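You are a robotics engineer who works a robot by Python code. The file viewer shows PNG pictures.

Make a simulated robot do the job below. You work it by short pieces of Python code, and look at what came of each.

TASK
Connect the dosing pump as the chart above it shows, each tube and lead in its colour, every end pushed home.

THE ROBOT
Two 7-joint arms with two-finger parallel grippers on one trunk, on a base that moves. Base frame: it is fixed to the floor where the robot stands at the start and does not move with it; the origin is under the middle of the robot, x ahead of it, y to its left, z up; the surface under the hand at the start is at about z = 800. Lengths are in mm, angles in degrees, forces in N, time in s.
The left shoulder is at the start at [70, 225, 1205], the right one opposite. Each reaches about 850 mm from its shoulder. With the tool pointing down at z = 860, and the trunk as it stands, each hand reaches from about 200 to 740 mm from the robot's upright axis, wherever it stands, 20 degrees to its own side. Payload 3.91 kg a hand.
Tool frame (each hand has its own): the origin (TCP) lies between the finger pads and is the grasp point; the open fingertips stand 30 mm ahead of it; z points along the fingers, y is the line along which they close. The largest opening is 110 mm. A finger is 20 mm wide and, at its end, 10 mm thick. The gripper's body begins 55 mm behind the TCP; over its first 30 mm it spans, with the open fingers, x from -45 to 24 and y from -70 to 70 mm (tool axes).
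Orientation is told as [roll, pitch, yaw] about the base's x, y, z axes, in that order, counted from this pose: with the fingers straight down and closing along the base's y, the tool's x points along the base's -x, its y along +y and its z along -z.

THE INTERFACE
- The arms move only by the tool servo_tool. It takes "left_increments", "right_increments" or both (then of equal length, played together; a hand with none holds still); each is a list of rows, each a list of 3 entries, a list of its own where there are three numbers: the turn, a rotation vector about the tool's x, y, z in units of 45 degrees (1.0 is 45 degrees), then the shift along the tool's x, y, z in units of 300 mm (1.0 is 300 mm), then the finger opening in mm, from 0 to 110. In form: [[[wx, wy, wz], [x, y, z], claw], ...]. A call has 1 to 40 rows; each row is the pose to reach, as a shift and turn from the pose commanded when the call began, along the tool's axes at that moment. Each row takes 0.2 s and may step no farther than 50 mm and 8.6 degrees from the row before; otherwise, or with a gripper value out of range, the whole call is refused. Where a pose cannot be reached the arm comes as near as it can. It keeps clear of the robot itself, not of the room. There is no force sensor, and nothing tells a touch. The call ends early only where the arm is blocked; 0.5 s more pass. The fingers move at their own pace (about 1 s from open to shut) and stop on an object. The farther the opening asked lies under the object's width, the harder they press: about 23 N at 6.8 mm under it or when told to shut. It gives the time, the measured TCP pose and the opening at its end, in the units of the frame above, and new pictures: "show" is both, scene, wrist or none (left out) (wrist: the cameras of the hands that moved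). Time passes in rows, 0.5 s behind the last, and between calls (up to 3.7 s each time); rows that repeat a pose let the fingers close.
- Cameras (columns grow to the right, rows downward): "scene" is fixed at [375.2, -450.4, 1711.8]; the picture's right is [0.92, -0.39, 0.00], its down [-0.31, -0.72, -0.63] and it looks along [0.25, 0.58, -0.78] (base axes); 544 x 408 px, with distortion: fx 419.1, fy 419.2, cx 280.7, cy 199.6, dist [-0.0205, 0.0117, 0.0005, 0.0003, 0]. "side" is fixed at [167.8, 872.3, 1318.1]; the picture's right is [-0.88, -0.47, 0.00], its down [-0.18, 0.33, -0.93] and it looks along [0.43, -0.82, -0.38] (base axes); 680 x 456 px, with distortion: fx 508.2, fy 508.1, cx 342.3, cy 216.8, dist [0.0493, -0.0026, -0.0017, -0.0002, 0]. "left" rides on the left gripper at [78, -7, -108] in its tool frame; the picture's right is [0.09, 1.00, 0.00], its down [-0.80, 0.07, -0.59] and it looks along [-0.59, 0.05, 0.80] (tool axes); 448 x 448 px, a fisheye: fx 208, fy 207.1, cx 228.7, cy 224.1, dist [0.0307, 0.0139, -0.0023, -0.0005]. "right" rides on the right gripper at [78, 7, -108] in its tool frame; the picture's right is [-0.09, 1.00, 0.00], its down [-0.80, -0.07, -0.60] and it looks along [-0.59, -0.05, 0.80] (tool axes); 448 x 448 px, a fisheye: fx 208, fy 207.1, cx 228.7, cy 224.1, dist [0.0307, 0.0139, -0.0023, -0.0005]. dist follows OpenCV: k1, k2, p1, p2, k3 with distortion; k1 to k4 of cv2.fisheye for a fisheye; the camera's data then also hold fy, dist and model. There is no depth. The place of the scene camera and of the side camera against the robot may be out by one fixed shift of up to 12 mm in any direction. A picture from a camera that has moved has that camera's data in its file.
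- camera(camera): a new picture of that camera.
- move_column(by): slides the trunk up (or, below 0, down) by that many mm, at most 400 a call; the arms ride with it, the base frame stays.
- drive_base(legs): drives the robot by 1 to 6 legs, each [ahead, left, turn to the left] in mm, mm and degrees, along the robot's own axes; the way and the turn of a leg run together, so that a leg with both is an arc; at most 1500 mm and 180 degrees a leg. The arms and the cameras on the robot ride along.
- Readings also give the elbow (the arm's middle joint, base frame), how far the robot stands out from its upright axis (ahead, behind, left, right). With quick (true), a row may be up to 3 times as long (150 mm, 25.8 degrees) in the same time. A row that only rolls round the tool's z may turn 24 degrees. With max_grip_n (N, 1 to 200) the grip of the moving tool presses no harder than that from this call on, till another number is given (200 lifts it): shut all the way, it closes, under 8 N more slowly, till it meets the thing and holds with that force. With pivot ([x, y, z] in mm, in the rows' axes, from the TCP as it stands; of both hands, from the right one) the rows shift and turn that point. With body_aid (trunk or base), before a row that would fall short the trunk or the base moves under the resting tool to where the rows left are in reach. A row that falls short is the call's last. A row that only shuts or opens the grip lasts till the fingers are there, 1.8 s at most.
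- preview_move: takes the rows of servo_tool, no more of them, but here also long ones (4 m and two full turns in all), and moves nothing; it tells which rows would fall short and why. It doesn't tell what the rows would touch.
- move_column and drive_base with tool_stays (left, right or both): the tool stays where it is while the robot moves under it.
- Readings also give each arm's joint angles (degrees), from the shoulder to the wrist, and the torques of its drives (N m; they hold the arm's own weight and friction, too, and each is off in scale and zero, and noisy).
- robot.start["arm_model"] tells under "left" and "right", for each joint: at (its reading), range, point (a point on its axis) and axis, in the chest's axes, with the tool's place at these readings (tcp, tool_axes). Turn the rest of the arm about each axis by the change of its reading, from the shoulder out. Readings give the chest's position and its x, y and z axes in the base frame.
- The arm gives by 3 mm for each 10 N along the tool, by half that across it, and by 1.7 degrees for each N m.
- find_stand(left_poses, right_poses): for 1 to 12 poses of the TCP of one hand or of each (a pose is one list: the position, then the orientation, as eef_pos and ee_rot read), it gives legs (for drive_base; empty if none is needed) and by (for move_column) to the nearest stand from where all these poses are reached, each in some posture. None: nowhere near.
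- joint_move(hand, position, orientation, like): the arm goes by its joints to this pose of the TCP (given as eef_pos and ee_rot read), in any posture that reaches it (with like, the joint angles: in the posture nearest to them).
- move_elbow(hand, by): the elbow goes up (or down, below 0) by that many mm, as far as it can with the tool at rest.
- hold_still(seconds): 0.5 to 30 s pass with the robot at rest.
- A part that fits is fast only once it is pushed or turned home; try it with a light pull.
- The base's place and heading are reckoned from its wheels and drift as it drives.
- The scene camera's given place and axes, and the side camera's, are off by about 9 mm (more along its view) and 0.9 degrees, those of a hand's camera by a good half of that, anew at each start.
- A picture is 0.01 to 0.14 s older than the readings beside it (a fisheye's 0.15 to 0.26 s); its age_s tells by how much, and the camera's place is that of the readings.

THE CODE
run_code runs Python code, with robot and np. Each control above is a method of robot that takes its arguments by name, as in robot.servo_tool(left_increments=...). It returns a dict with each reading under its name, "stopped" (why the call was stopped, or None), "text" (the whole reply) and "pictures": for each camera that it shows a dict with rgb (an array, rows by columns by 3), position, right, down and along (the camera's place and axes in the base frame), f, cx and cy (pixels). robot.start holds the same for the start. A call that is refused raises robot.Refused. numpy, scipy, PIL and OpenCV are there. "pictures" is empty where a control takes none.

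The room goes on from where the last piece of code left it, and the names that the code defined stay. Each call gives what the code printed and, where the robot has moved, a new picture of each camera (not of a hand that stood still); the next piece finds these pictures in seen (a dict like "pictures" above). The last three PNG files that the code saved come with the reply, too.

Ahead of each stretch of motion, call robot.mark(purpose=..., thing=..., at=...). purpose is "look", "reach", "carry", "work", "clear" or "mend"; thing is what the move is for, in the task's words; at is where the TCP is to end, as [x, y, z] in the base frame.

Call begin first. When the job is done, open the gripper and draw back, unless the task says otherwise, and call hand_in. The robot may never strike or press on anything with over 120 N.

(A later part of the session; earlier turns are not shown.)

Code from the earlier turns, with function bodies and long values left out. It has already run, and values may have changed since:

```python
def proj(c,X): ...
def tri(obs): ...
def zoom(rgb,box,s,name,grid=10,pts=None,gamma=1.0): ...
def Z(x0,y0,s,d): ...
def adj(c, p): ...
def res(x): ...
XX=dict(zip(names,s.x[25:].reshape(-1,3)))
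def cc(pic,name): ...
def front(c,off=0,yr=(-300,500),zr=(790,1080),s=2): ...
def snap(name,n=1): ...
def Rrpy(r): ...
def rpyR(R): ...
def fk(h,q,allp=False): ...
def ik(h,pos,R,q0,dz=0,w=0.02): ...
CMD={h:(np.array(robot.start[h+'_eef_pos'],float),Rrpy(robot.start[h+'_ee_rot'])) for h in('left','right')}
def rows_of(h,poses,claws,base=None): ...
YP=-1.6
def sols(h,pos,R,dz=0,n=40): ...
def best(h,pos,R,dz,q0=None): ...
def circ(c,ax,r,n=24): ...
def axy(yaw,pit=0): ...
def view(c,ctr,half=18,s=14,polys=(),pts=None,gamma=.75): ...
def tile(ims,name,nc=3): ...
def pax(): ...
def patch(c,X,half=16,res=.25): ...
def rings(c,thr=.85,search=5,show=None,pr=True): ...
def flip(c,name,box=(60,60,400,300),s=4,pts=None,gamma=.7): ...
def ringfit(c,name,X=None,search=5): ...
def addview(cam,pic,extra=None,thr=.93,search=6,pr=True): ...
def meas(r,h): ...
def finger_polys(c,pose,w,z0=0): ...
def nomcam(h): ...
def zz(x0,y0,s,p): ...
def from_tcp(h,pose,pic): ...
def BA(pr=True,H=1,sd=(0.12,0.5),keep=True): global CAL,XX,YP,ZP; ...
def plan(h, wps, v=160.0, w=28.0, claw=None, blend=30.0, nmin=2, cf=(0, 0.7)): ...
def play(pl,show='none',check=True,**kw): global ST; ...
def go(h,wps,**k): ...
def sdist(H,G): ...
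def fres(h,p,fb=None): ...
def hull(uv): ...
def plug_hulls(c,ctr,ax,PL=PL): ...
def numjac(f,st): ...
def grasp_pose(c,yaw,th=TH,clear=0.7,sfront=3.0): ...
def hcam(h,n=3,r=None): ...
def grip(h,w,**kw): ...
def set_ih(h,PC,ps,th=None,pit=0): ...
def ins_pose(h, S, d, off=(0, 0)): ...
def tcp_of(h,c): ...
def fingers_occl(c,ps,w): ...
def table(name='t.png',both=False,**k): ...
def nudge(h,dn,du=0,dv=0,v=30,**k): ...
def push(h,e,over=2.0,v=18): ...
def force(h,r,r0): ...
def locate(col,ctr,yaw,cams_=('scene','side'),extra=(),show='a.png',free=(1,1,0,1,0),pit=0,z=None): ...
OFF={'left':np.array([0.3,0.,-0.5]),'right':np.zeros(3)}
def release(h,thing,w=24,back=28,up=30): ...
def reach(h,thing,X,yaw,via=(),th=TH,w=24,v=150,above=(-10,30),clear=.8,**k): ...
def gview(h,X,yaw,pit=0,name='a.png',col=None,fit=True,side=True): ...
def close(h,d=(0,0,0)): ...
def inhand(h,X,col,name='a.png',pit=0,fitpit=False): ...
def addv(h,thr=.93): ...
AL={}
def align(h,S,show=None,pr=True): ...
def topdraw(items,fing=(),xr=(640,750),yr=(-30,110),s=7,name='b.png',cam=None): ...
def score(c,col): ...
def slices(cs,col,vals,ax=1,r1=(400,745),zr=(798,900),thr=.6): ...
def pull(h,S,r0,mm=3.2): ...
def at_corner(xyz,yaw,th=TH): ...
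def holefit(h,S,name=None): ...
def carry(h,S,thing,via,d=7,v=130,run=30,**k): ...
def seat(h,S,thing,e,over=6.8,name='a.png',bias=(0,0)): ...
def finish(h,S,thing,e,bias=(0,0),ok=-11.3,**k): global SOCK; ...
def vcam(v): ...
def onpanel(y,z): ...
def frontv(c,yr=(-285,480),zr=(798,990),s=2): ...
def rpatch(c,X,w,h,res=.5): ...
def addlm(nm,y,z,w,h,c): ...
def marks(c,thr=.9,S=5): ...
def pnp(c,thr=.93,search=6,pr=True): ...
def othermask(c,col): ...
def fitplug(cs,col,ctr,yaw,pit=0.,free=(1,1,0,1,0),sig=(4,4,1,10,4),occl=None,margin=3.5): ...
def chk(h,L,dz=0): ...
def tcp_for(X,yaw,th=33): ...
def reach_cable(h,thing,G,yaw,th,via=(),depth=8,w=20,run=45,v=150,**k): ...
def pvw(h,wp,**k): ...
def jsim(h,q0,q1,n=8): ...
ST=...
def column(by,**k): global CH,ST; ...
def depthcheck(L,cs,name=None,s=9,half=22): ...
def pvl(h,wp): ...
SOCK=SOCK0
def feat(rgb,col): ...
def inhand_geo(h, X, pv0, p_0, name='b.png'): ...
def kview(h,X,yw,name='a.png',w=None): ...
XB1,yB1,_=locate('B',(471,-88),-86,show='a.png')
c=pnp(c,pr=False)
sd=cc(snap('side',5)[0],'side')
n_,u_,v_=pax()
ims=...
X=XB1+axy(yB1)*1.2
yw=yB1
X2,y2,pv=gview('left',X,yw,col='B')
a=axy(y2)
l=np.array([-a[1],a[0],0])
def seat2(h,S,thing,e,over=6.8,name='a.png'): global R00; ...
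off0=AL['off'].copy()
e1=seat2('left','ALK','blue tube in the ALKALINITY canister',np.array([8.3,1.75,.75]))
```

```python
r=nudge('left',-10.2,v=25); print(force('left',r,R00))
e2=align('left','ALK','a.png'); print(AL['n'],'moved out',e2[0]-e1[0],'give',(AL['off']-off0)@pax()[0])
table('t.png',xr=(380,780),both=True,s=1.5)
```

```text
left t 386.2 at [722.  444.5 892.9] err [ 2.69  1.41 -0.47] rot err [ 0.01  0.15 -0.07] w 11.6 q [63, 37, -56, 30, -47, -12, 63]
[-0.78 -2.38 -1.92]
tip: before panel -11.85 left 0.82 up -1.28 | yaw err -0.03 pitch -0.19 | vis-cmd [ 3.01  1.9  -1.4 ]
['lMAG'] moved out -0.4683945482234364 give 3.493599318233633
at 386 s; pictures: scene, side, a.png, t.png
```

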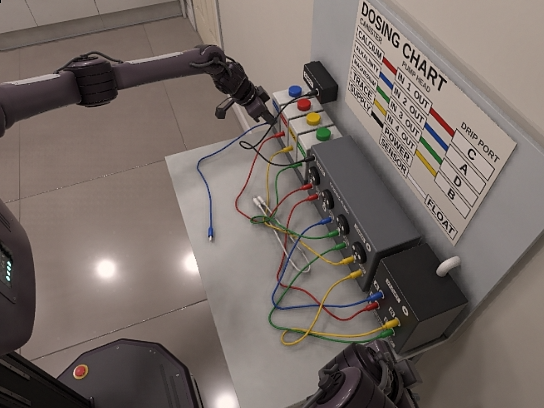

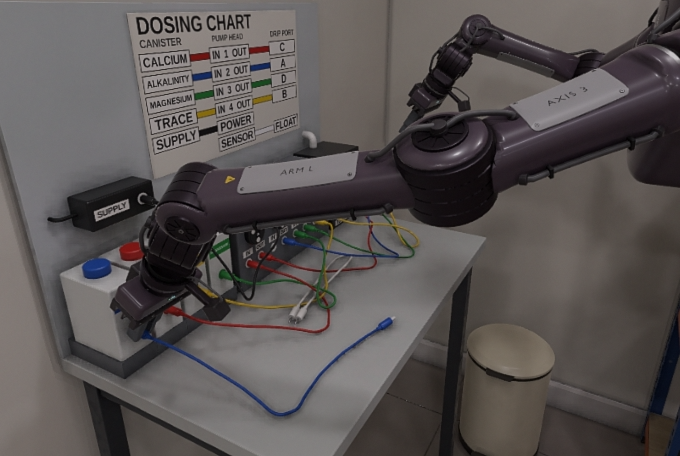

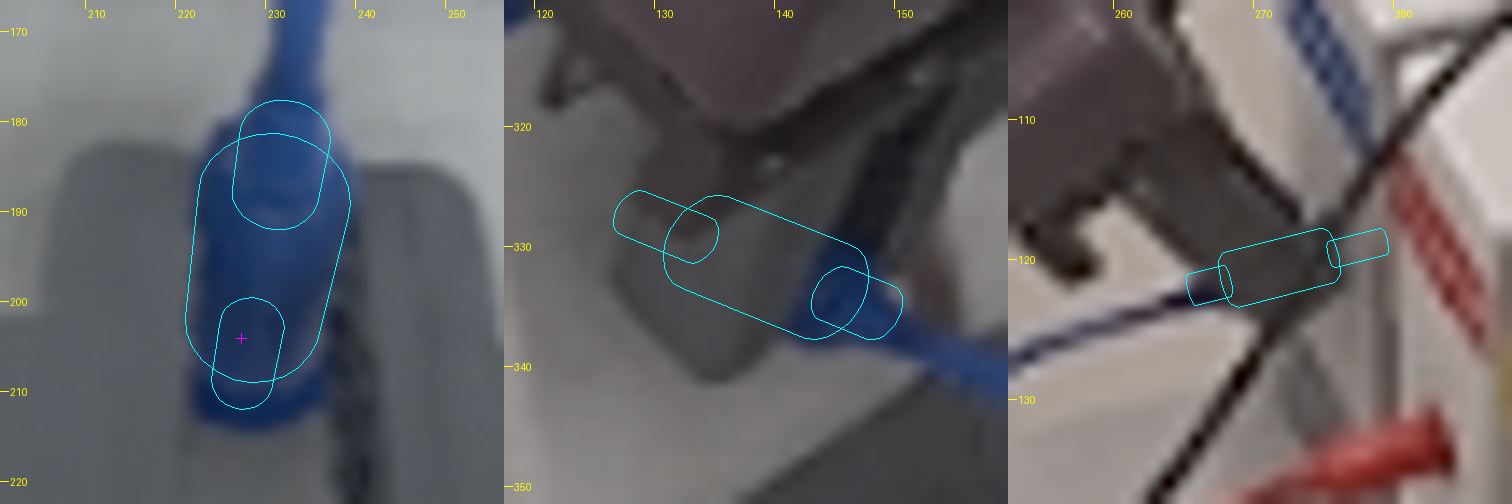

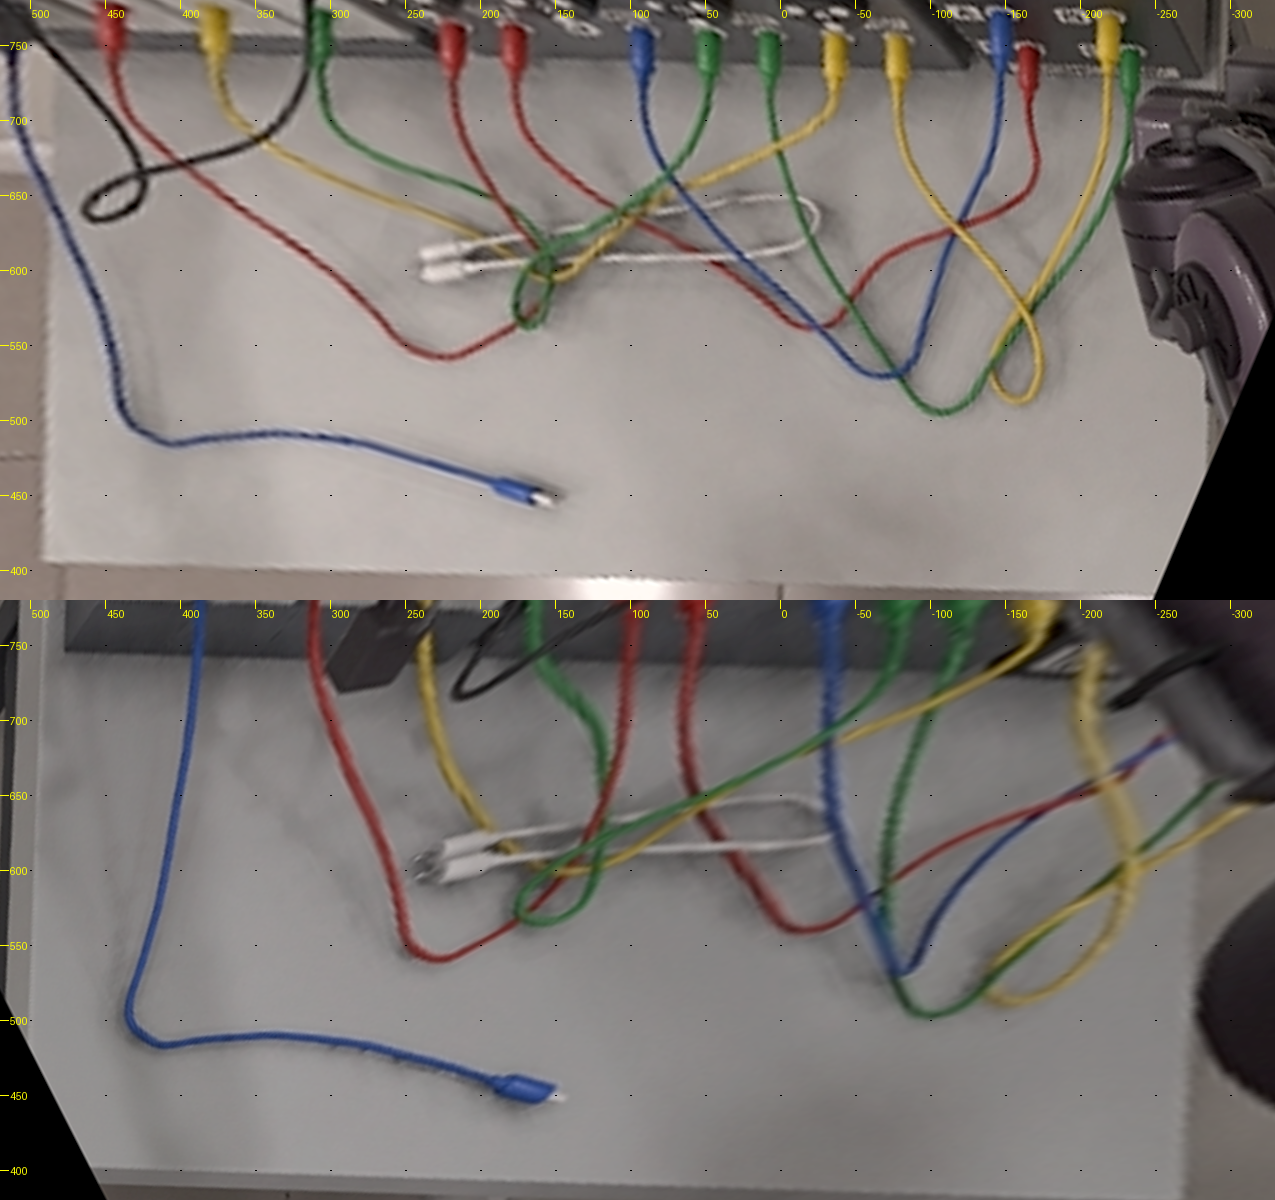

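```python
SOCK=[n for n in SOCK if n!='ALK']
X,yw,_=locate('B',(453,174),-105,show='b.png'); X=X+axy(yw)*1.5
p1=release('left','blue tube in the ALKALINITY canister',back=28,up=35)
OFF['left']=np.array([.3,0,-1.2])
r=reach('left','blue tube, end for IN 2',X,yw,via=[(p1,None),(np.array([590,415,955.]),Rrpy([0,-33,-25])),(np.array([495,280,920.]),Rrpy([0,-33,-75]))],w=26,v=170)
X2,y2,pv=gview('left',X,yw,col='B')
```

```text
plug [452.67 175.25 805.41] yaw -106.4 pitch 0.0 err 0.42
left t 387.2 at [719.4 443.6 892.7] err [ 0.09  0.51 -0.67] rot err [0.09 0.25 0.09] w 23.7 q [63, 37, -56, 31, -47, -12, 63]
left t 394.0 at [455.4 191.1 831.5] err [-0.99  2.21 -0.52] rot err [-0.05  0.19  0.28] w 26.5 q [51, 48, -71, 79, -69, 11, 7]
vis-cmd [-2.02  1.22 -0.88] | tip over table 1.14 | plug centre ahead of tip 8.1, left 1.1, yaw diff -2.1 | moved [-1.41  0.56  0.  ]
at 394 s; pictures: scene, left, side, b.png, a.png
```

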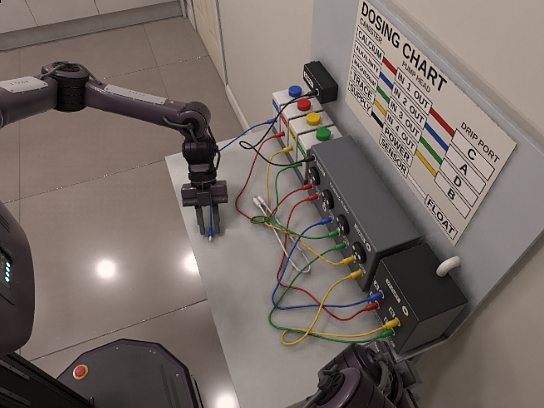

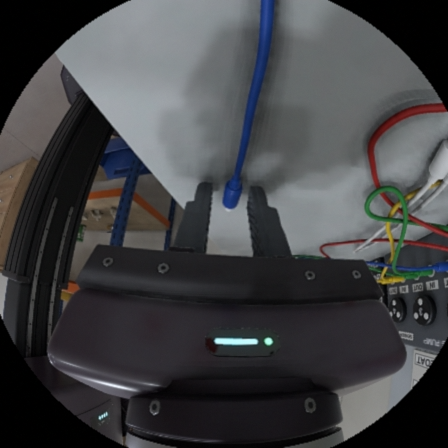

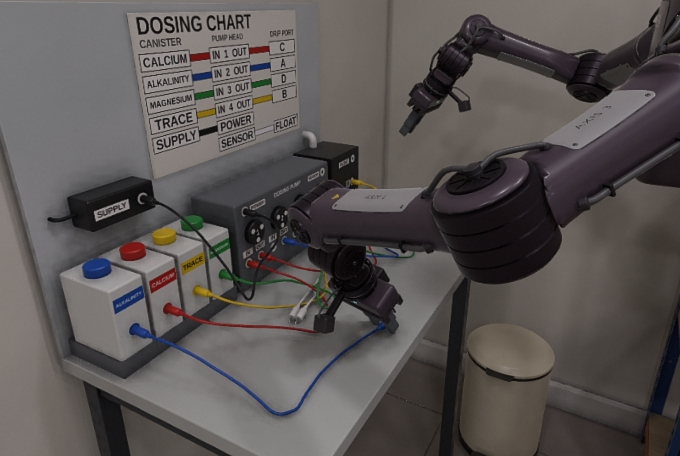

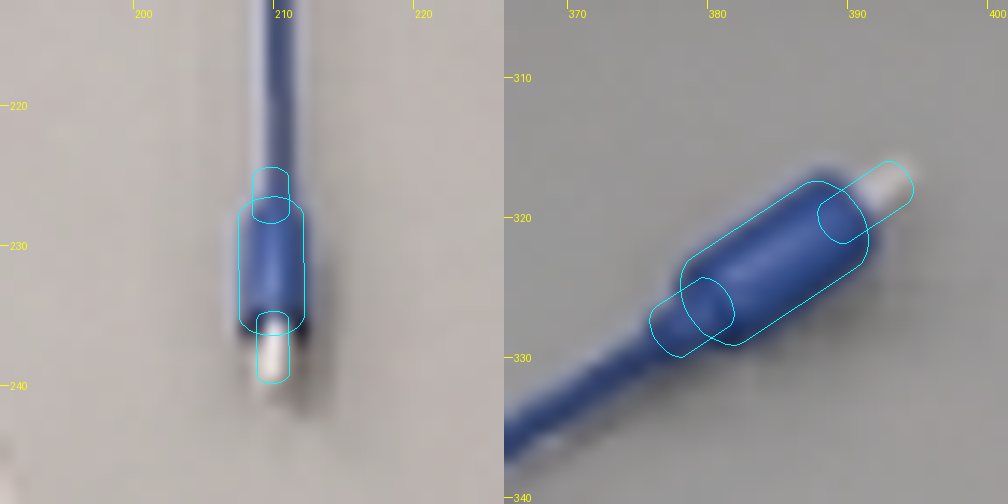

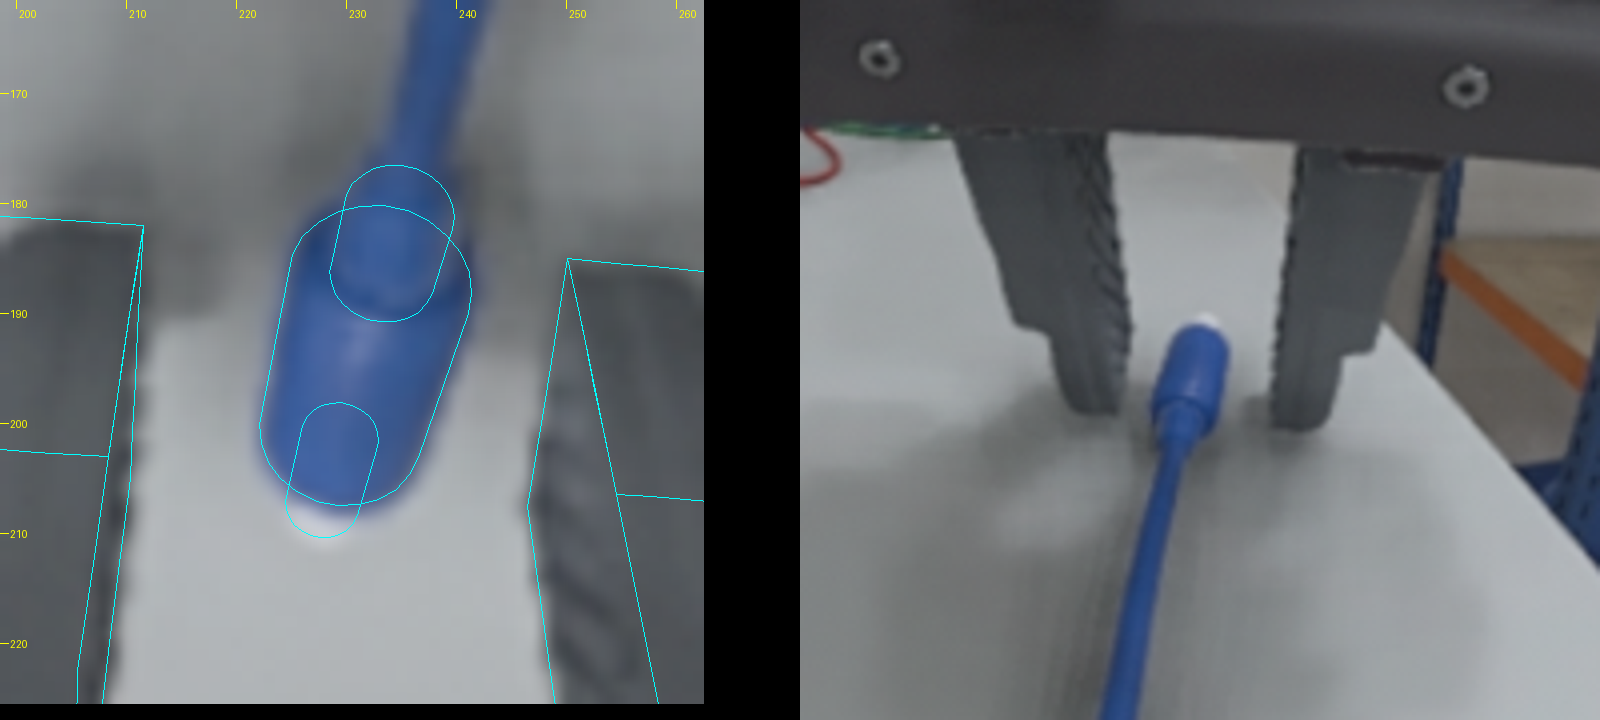

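```python
a=axy(y2); l=np.array([-a[1],a[0],0])
r=close('left',l*1.0+np.array([0,0,-.5]))
inhand('left',X2,'B','b.png',fitpit=True)
if 11<ST['left_width']<12.5:
    OFF['left']=np.array([.9,-.6,-1.2])
    via=[(np.array([480,165,940.]),Rrpy([0,-33,-88])),(np.array([575,110,975.]),Rrpy([0,-33,-40])),(np.array([655,98,945.]),Rrpy([0,-33,-8])),(np.array([673,99,907.]),Rrpy([0,-33,YP]))]
    r=carry('left','IN2','blue tube to IN 2',via,v=165,run=12)
    e=align('left','IN2','a.png'); ho=holefit('left','IN2'); print(AL['n'])
```

```text
left t 394.7 at [457.2 189.6 832.1] err [-0.14  1.02  0.58] rot err [ 0.09  0.32 -0.23] w 11.7 q [52, 48, -71, 78, -70, 11, 6]
fit dz 0.38 pitch 5.4 err 0.38 vis-cmd [-0.23  0.66 -0.43]
in hand [ 0.36  0.   29.97] 27.667038683335505
left t 401.2 at [693.2  99.7 883.3] err [ 0.16  0.77 -1.33] rot err [ 0.27  0.16 -0.03] w 11.7 q [60, 15, -62, 53, -52, -42, 96]
tip: before panel 7.23 left 1.08 up -1.41 | yaw err -0.09 pitch -0.04 | vis-cmd [ 0.72  0.46 -2.58]
hole offset left -0.20 up -0.10 r 3.68 rms 3.7 n 1106
['SENSOR', 'lIN1', 'lIN3', 'lOUT3', 'lIN4', 'lOUT4', 'lTRA']
at 401 s; pictures: scene, left, side, b.png, a.png
```

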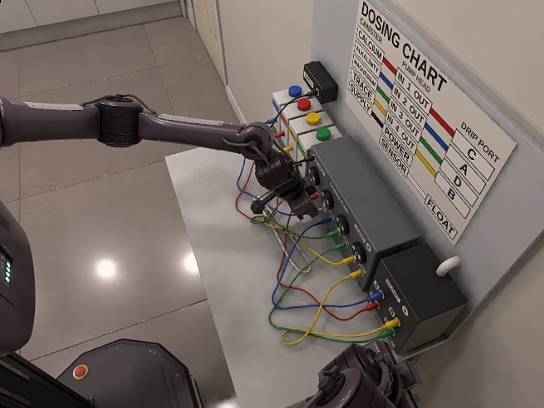

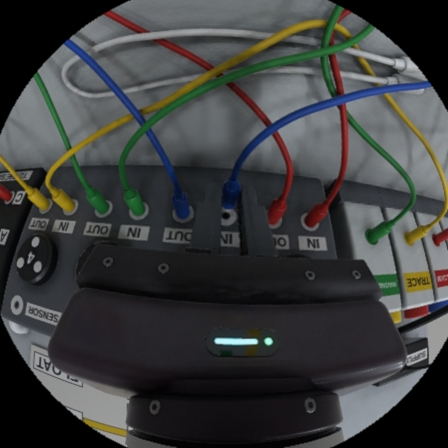

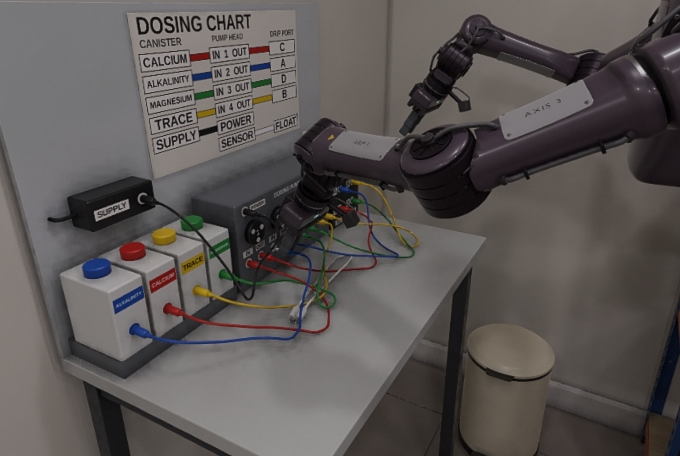

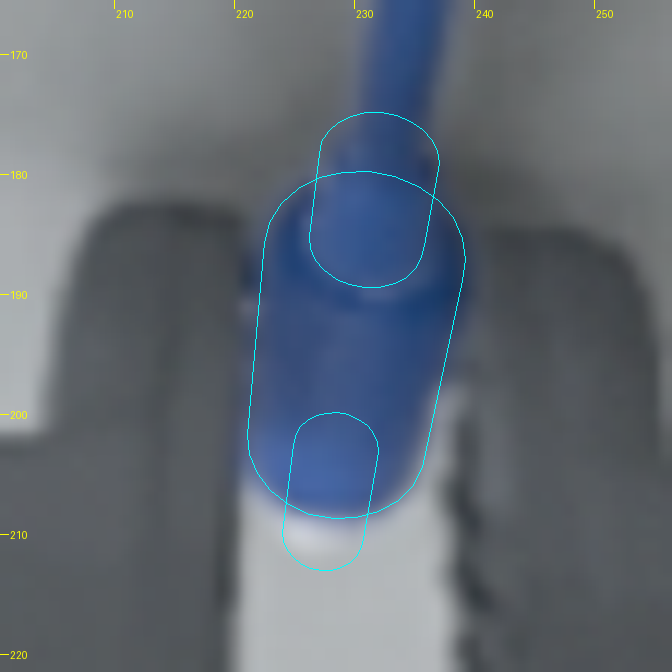

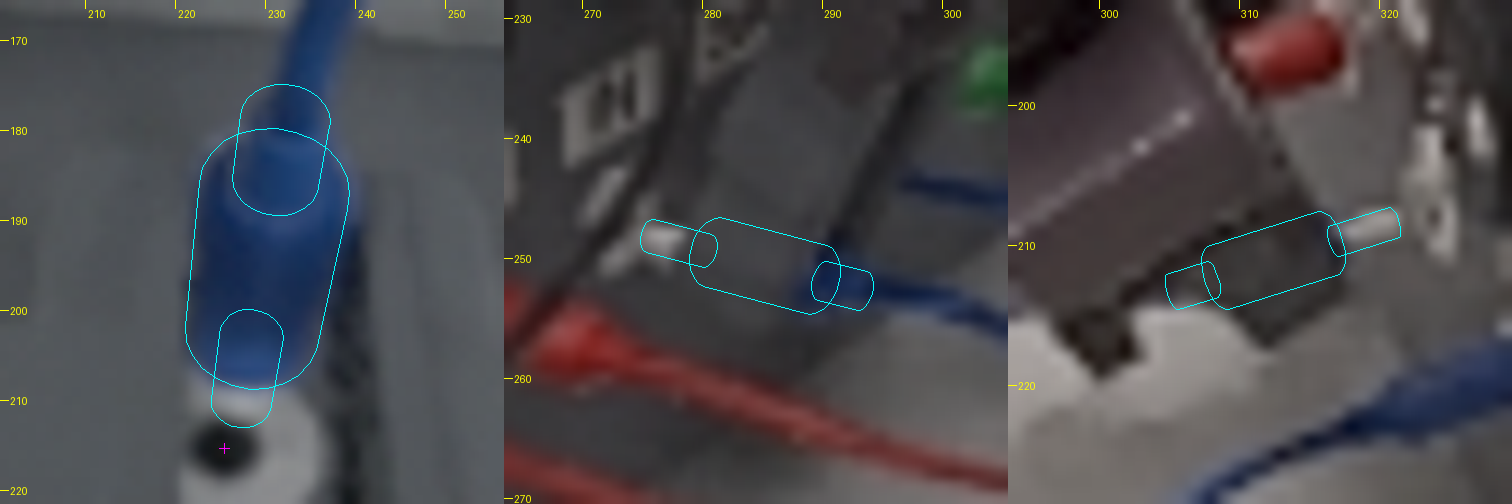

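```python
pv=AL['pv']; sd=cc(snap('side',4)[0],'side'); sc=cc(snap('scene',4)[0],'scene'); n_,u_,v_=pax()
B_=np.array([pv[0]+pv[1]@[x,y,zz] for x,y,zz in[(-45,70,-55),(-45,70,-85),(-45,-70,-85),(-45,-70,-55)]]); print('body front to panel at the end',[round(float((XX['IN2']-b)@n_-19.3),1) for b in B_],B_[:,2])
tile([view(sd,B_[0],half=45,s=8,polys=[proj(sd,B_)],gamma=.55),view(sc,B_[3],half=45,s=8,polys=[proj(sc,B_)],gamma=.55)],'b.png',2)
```

```text
body front to panel at the end [11.0, 24.9, 25.2, 11.2] [951.88 978.46 978.   951.42]
at 401 s; pictures: b.png
```

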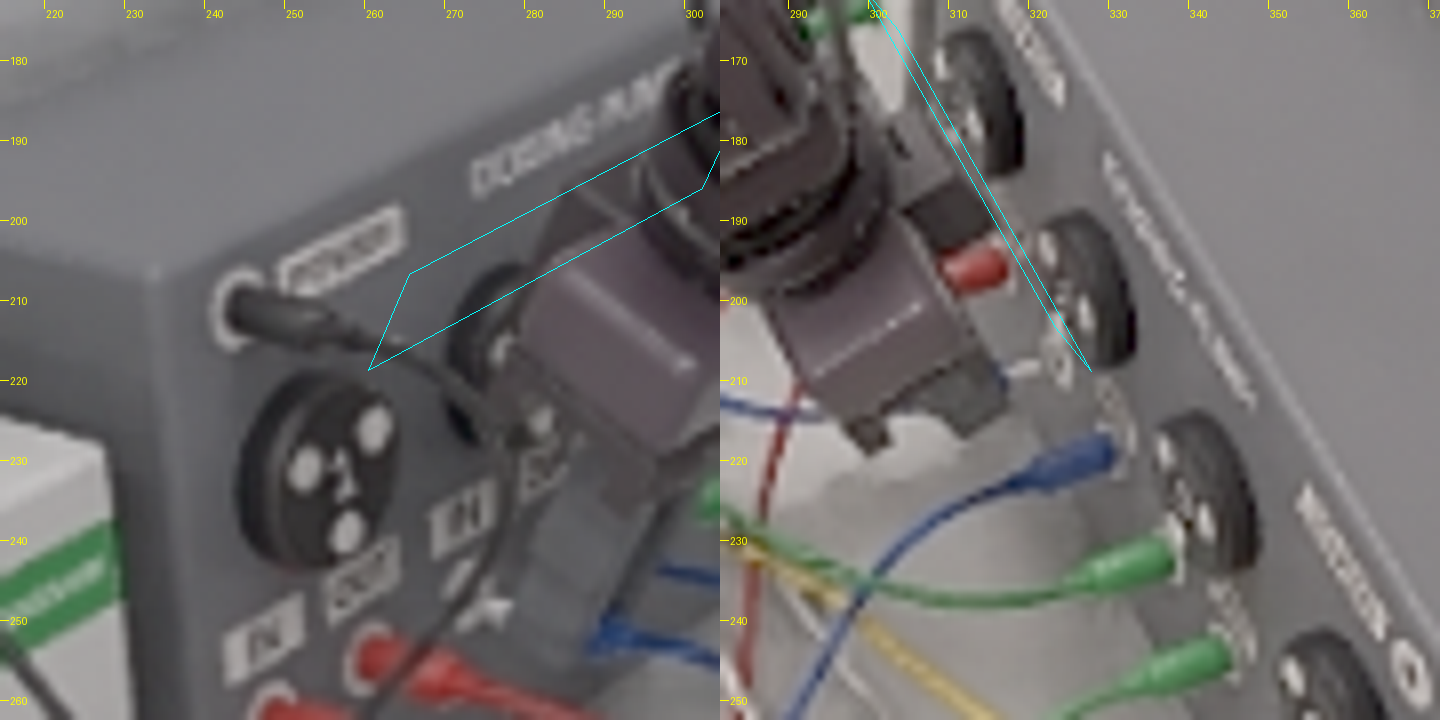

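```python
r0=ST; e1=seat2('left','IN2','blue tube in IN 2',e+np.array([0,.15,.35]))
if e1[0]<-11: e2=pull('left','IN2',r0); SOCK=[n for n in SOCK if n!='IN2']
table('t.png',xr=(380,780),both=True,s=1.5)
```

```text
left t 403.3 at [711.8  99.4 885. ] err [-7.22  2.53 -0.69] rot err [ 0.48  0.95 -0.24] w 11.5 q [63, 10, -62, 41, -50, -39, 90]
push force [16.67 -1.58 -3.05]
tip: before panel -12.04 left -0.04 up -0.36 | yaw err -0.21 pitch -0.94 | vis-cmd [-5.6   0.77 -2.  ]
left t 404.3 at [711.3  99.3 884.5] err [ 1.81  2.13 -1.19] rot err [0.18 0.06 0.13] w 11.5 q [62, 12, -62, 46, -49, -40, 92]
tip: before panel -12.20 left -0.03 up -0.30 | yaw err 0.04 pitch -0.04 | vis-cmd [ 3.66  0.36 -2.53]
pulled by 9.5, give 2.9, force [-3.68 -0.83  0.07] moved out -0.16
at 404 s; pictures: scene, left, side, a.png, t.png
```

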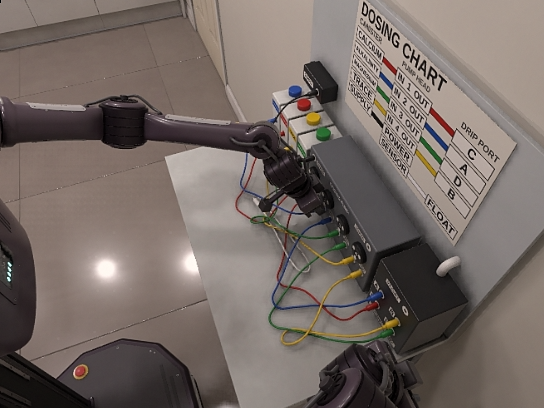

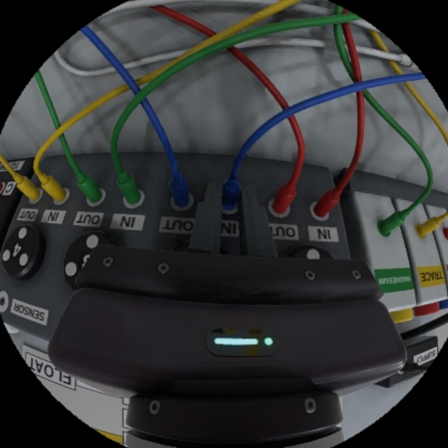

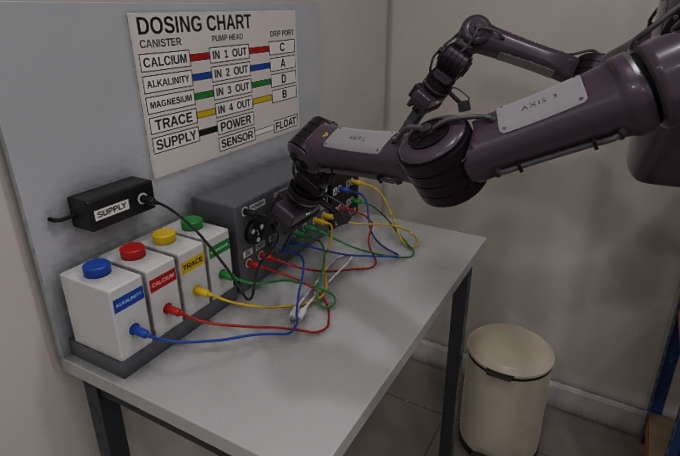

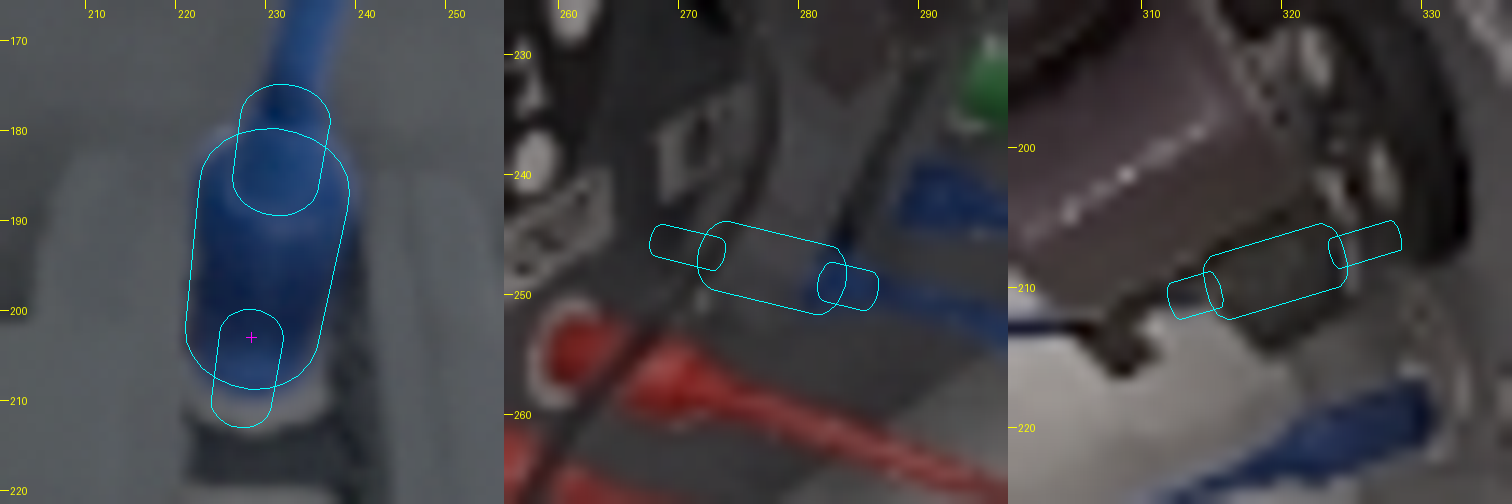

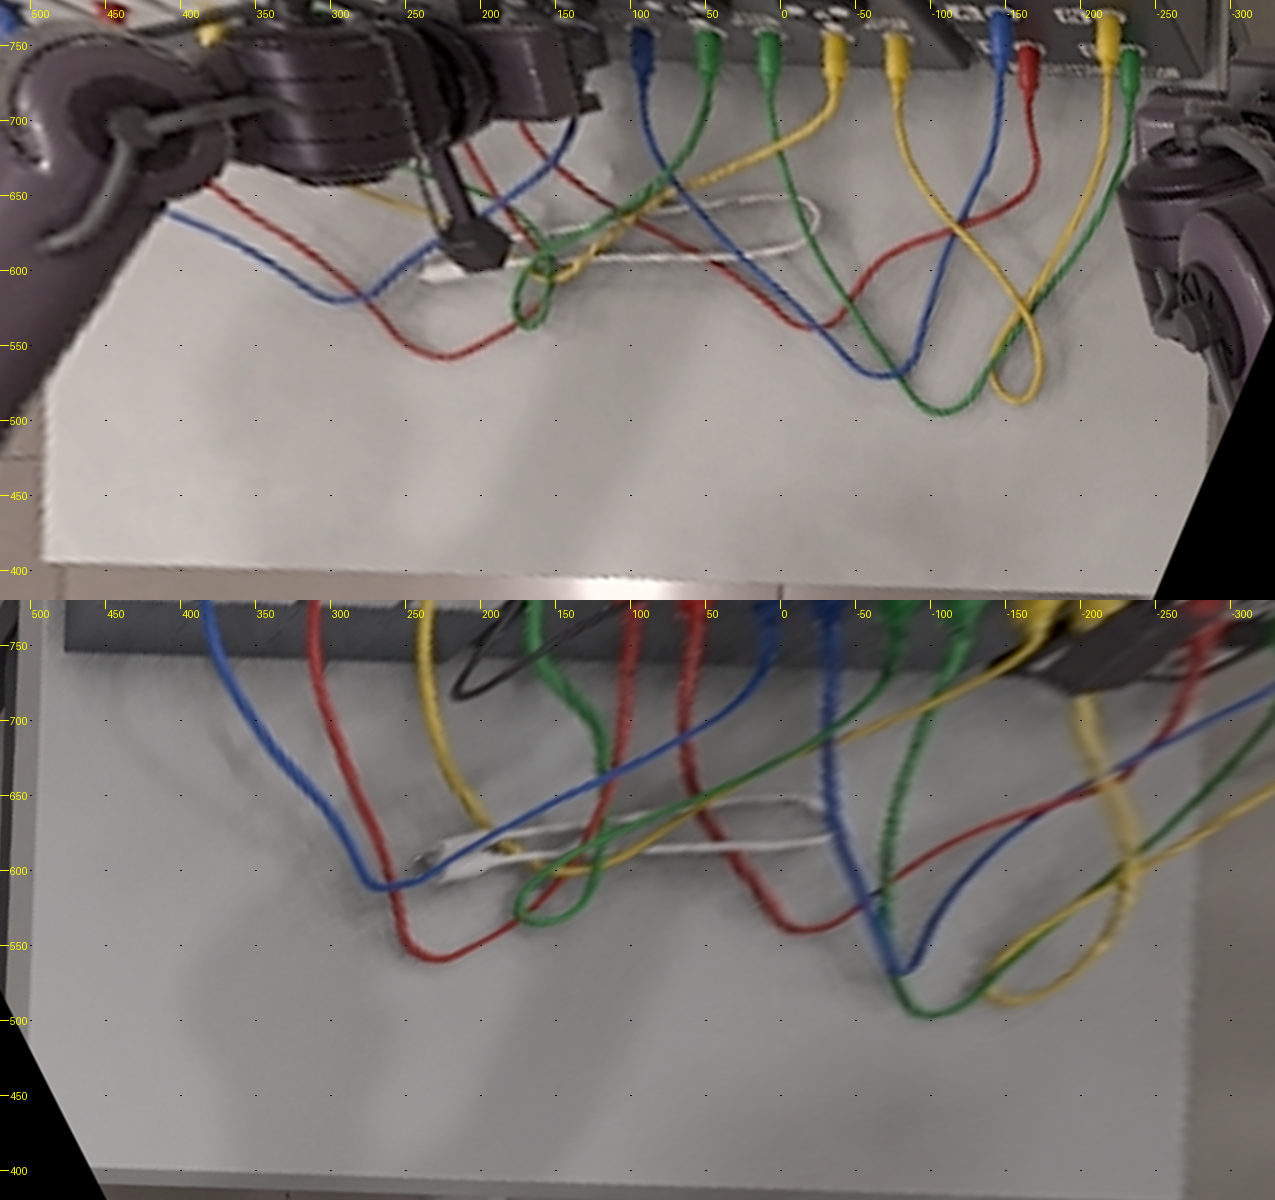

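```python
p1=release('left','blue tube in IN 2',back=30,up=38)
pk=np.array([540,290,1170.]); Rk=Rrpy([0,-42,-48])
print(pvl('left',[(p1,CMD['left'][1]),((600,130,1040),[0,-33,-20]),(pk,Rk)]))
robot.mark(purpose='clear',thing='left hand away from the pump',at=[float(x) for x in pk])
r=go('left',[(p1,None),(np.array([600,130,1040.]),Rrpy([0,-33,-20])),(pk,Rk)],v=170,blend=30); print(r['left_elbow'])
table('t.png',xr=(380,780),both=True,s=1.5)
```

```text
left t 405.3 at [710.4  96.8 884.3] err [ 0.91 -0.37 -1.39] rot err [0.18 0.06 0.03] w 23.7 q [62, 12, -62, 46, -50, -41, 92]
every row is in reach
left t 409.7 at [ 539.6  291.5 1169.5] err [-0.4  1.5 -0.5] rot err [ 0.02  0.12 -0.07] w 23.7 q [67, 73, -44, 103, -75, 13, 74]
[168.6, 510.3, 1251.0]
at 410 s; pictures: scene, left, side, t.png
```

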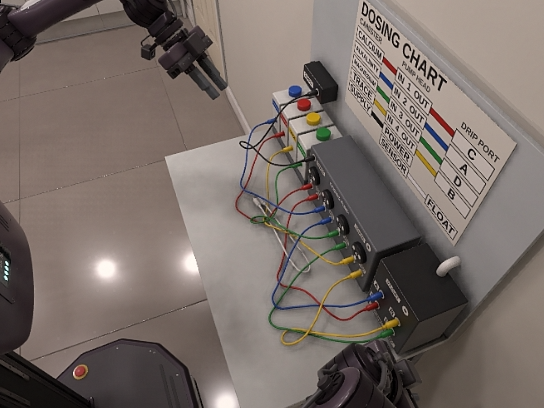

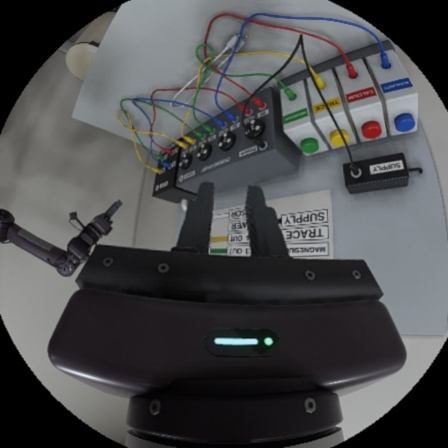

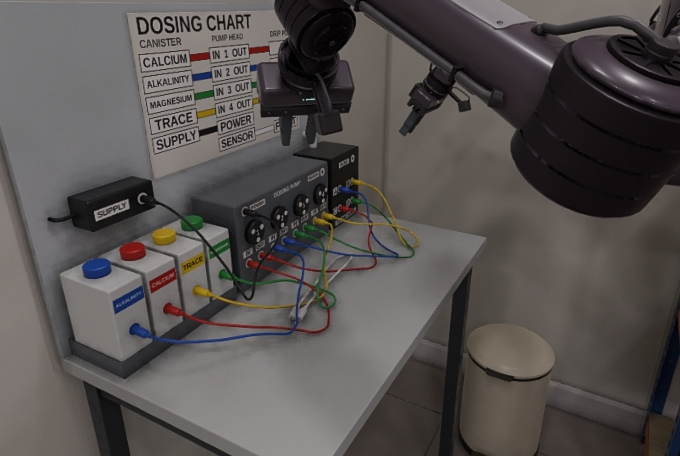

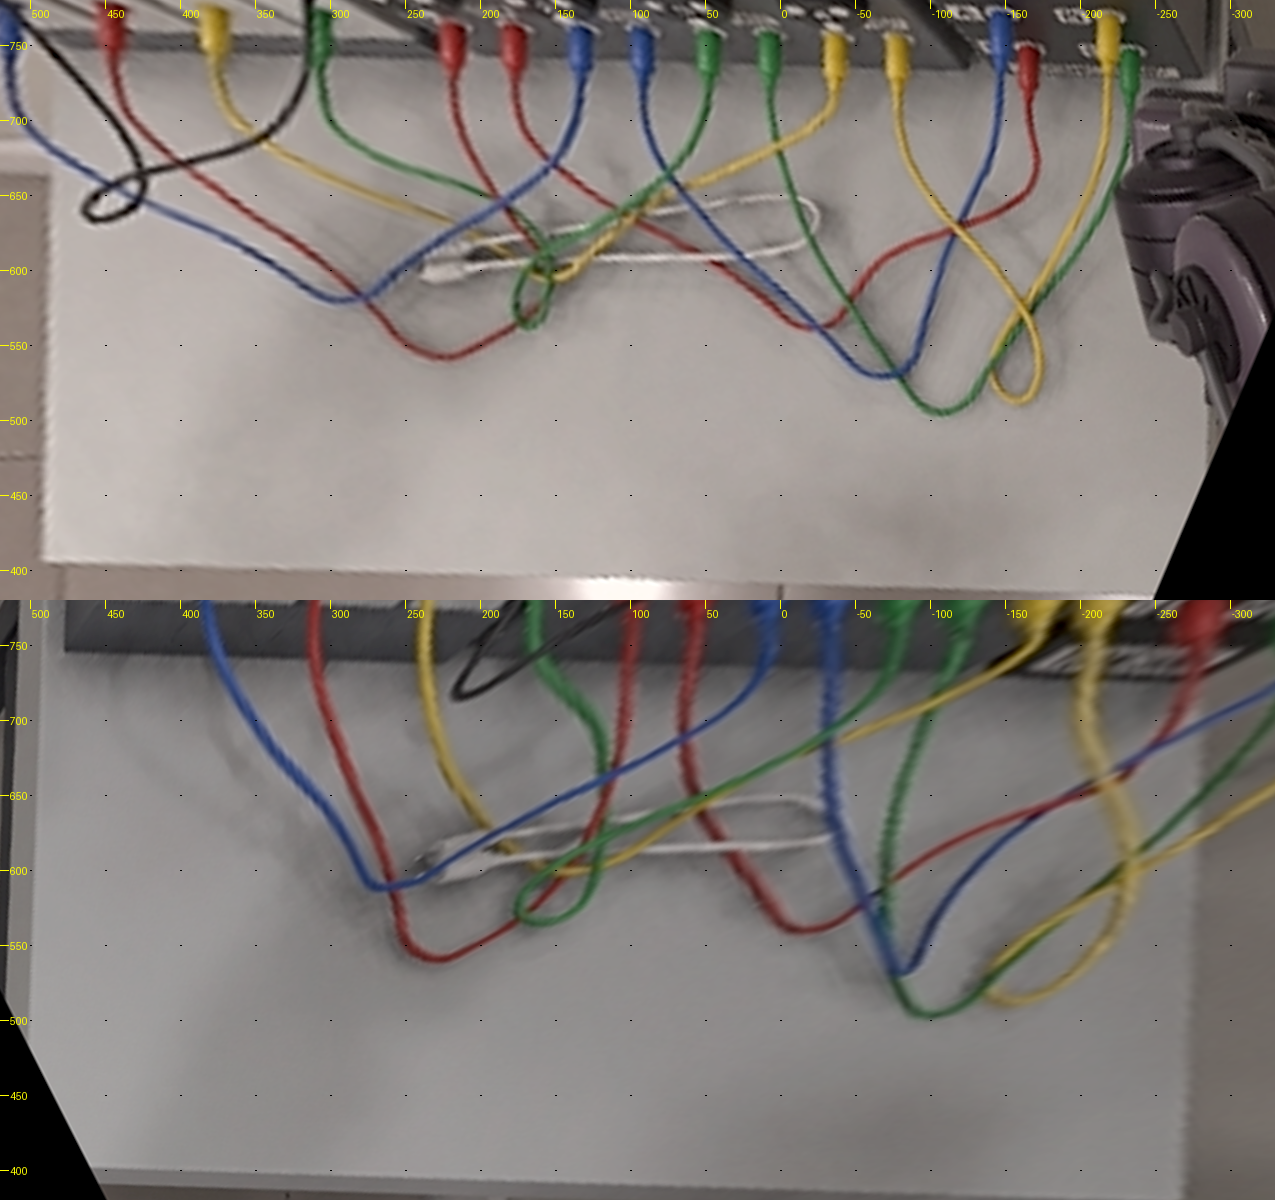

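```python
sc=cc(snap('scene',8)[0],'scene'); sd=cc(snap('side',8)[0],'side'); c,ps,pic=hcam('left',8); cl_=pnp(c,pr=False); c,ps,pic=hcam('right',8); cr=pnp(c,pr=False)
ys=[-35,-30,-25,-20,-10,0,10,20,40,60,80,100,120,140,160,180,200]
slices([sc,sd],'W',ys,ax=1,r1=(590,670),zr=(798,840),thr=.7)
for col in 'GBRY': slices([sc,sd,cl_],col,[-60,-40,-20,0,20,40,60,80,100,120,140,160,180],ax=1,r1=(520,720),zr=(798,880),thr=.6)
tile([zoom(sc['rgb'],(240,185,330,300),8,None,gamma=.8),zoom(sd['rgb'],(280,225,390,340),8,None,gamma=.8)],'a.png',2)
```

```text
W {-35: [], -30: [(634, 811), (630, 812)], -25: [(625, 812), (639, 812)], -20: [(644, 804), (614, 818), (645, 816), (622, 818), (621, 820)], -10: [(615, 807), (643, 820), (608, 824), (597, 826), (593, 827)], 0: [(649, 803), (610, 813), (607, 827), (643, 827), (604, 830), (666, 834)], 10: [(649, 803), (616, 799), (608, 814), (608, 833), (619, 832), (618, 833), (638, 833), (662, 835)], 20: [(648, 802), (620, 803), (611, 808), (619, 804), (620, 808), (603, 822), (602, 824), (626, 824), (621, 828), (618, 837), (600, 839), (635, 838)], 40: [(644, 805), (606, 816), (637, 817), (601, 826), (625, 827)], 60: [(606, 815), (637, 814), (633, 820), (601, 825)], 80: [(643, 798), (606, 814), (664, 807), (618, 815)], 100: [(607, 810), (656, 798), (633, 804), (655, 799), (602, 822), (604, 826), (602, 829)], 120: [(642, 798), (608, 809), (652, 812), (624, 819), (640, 827), (601, 821), (593, 830), (667, 831), (598, 839)], 140: [(599, 804), (632, 798), (640, 799), (631, 800), (627, 807), (642, 801), (655, 804), (653, 810), (617, 825), (630, 835), (658, 835)], 160: [(627, 798), (629, 799), (603, 816), (641, 821), (617, 822), (622, 839)], 180: [(602, 811), (616, 818), (592, 799), (594, 829), (593, 835)], 200: [(598, 813), (623, 798), (622, 800), (609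, 821), (595, 839)]}
G {-60: [], -40: [], -20: [(708, 857)], 0: [(711, 875)], 20: [(708, 857)], 40: [(654, 855)], 60: [(639, 849)], 80: [(631, 838), (630, 840)], 100: [(624, 828), (620, 838)], 120: [(612, 835), (606, 856), (608, 865)], 140: [(607, 823)], 160: [(561, 812), (600, 811), (597, 816)], 180: [(644, 844)]}
B {-60: [(530, 815)], -40: [(550, 816)], -20: [(572, 821)], 0: [(591, 827)], 20: [(611, 834)], 40: [(636, 843)], 60: [(707, 856)], 80: [(680, 810), (711, 875)], 100: [(703, 857)], 120: [(652, 854)], 140: [(641, 848)], 160: [(631, 843)], 180: [(623, 837)]}
R {-60: [(589, 817)], -40: [], -20: [(560, 809), (560, 817)], 0: [(573, 800), (568, 803)], 20: [(589, 805)], 40: [(602, 810)], 60: [(615, 814)], 80: [(622, 821)], 100: [(638, 828)], 120: [], 140: [(603, 802), (706, 857)], 160: [(624, 833), (625, 834), (709, 877)], 180: [(562, 801), (710, 858)]}
Y {-60: [(707, 859), (691, 865), (676, 879)], -40: [(676, 856), (674, 858)], -20: [(666, 848)], 0: [(660, 839), (654, 859), (652, 864)], 20: [(651, 845), (647, 856)], 40: [], 60: [], 80: [], 100: [(616, 826)], 120: [(602, 820)], 140: [(597, 805), (590, 831), (593, 867)], 160: [(602, 800), (594, 814)], 180: [(612, 804)]}
at 410 s; pictures: a.png
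```

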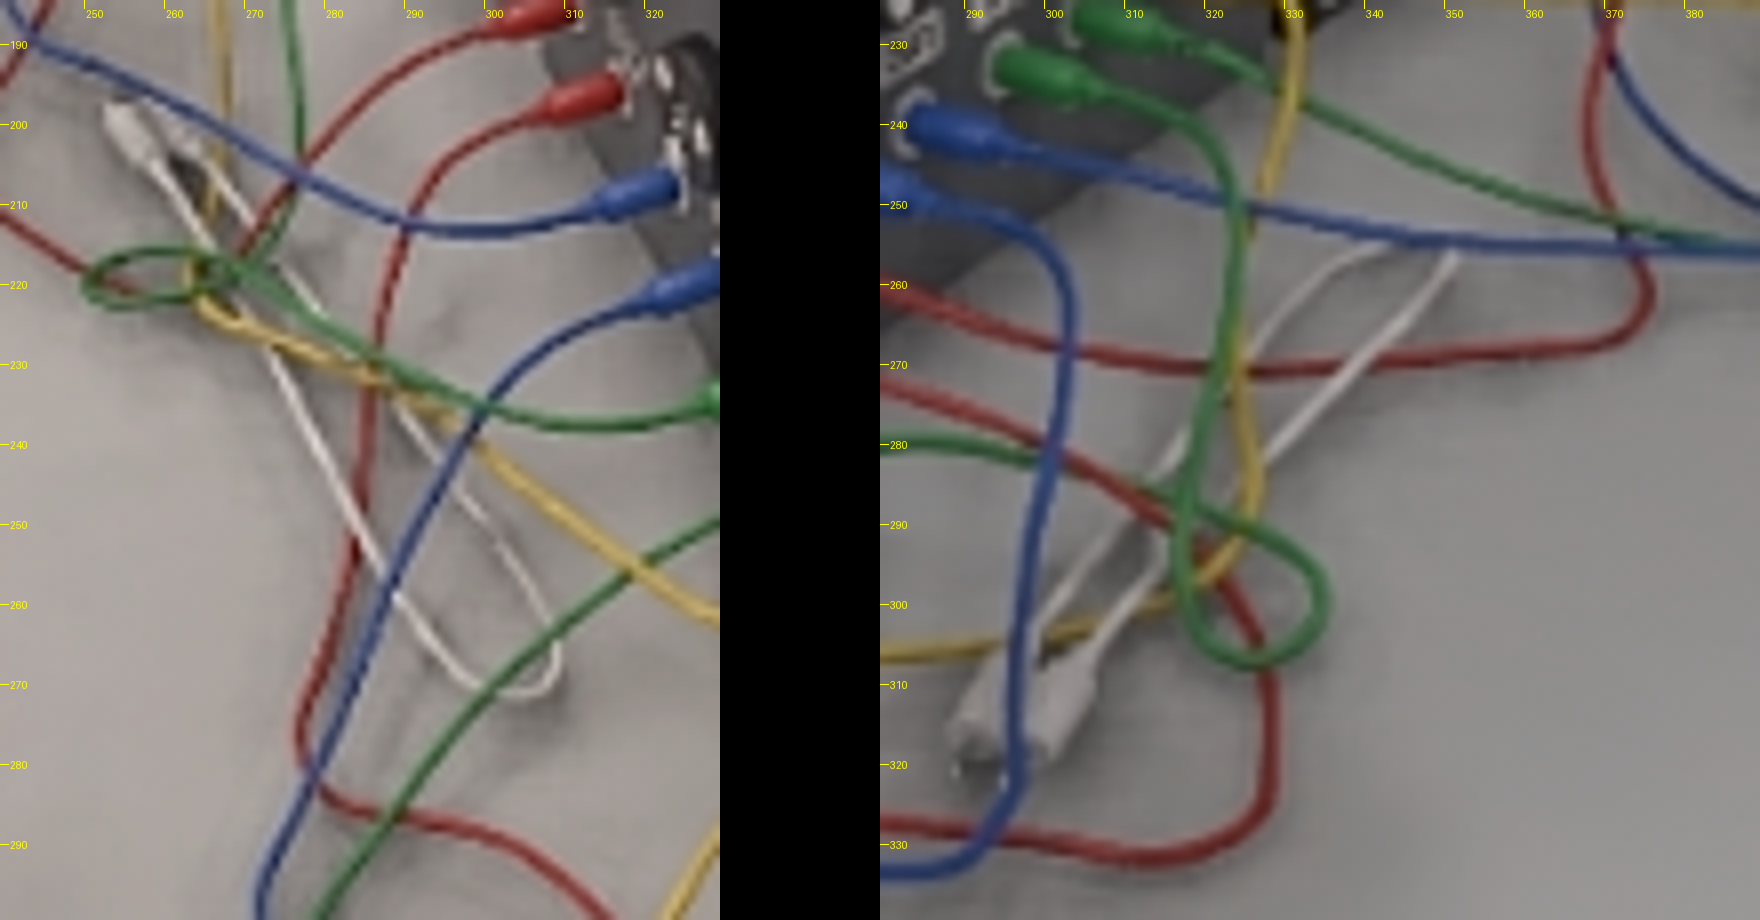

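```python
print(ST['right_joint angles'],ST['right_elbow'])
slices([sc,sd,cl_],'G',[580,600,620,630,640,660,680],ax=0,r1=(-80,0),zr=(798,880),thr=.5)
for th in(10,18):
    wp=[((610,-150,990),[0,-22,0]),((622,-6,905),[0,-th,0]),((626,-29,833),[0,-th,0]),((615,-70,900),[0,-th,0]),((590,-170,965),[0,-22,0]),((540,-250,1040),[0,-30,5]),((480,-150,1110),[-0,-35,25]),((465,80,1100),[8,-32,35]),((460,30,1045),[8,-30,25]),((440,-90,970),[5,-25,12]),((432,-185,833),[0,-10,0])]
    print(th,pvl('right',wp))
```

```text
[46.8, 53.1, -29.4, 87.4, -76.1, -37.9, 101.2] [220.8, -459.4, 1160.2]
G {580: [], 600: [(-38, 823)], 620: [], 630: [(-28, 833), (-26, 834)], 640: [], 660: [(-23, 843)], 680: [(-20, 852)]}
10 every row is in reach
18 every row is in reach
at 410 s; pictures: scene, side
```

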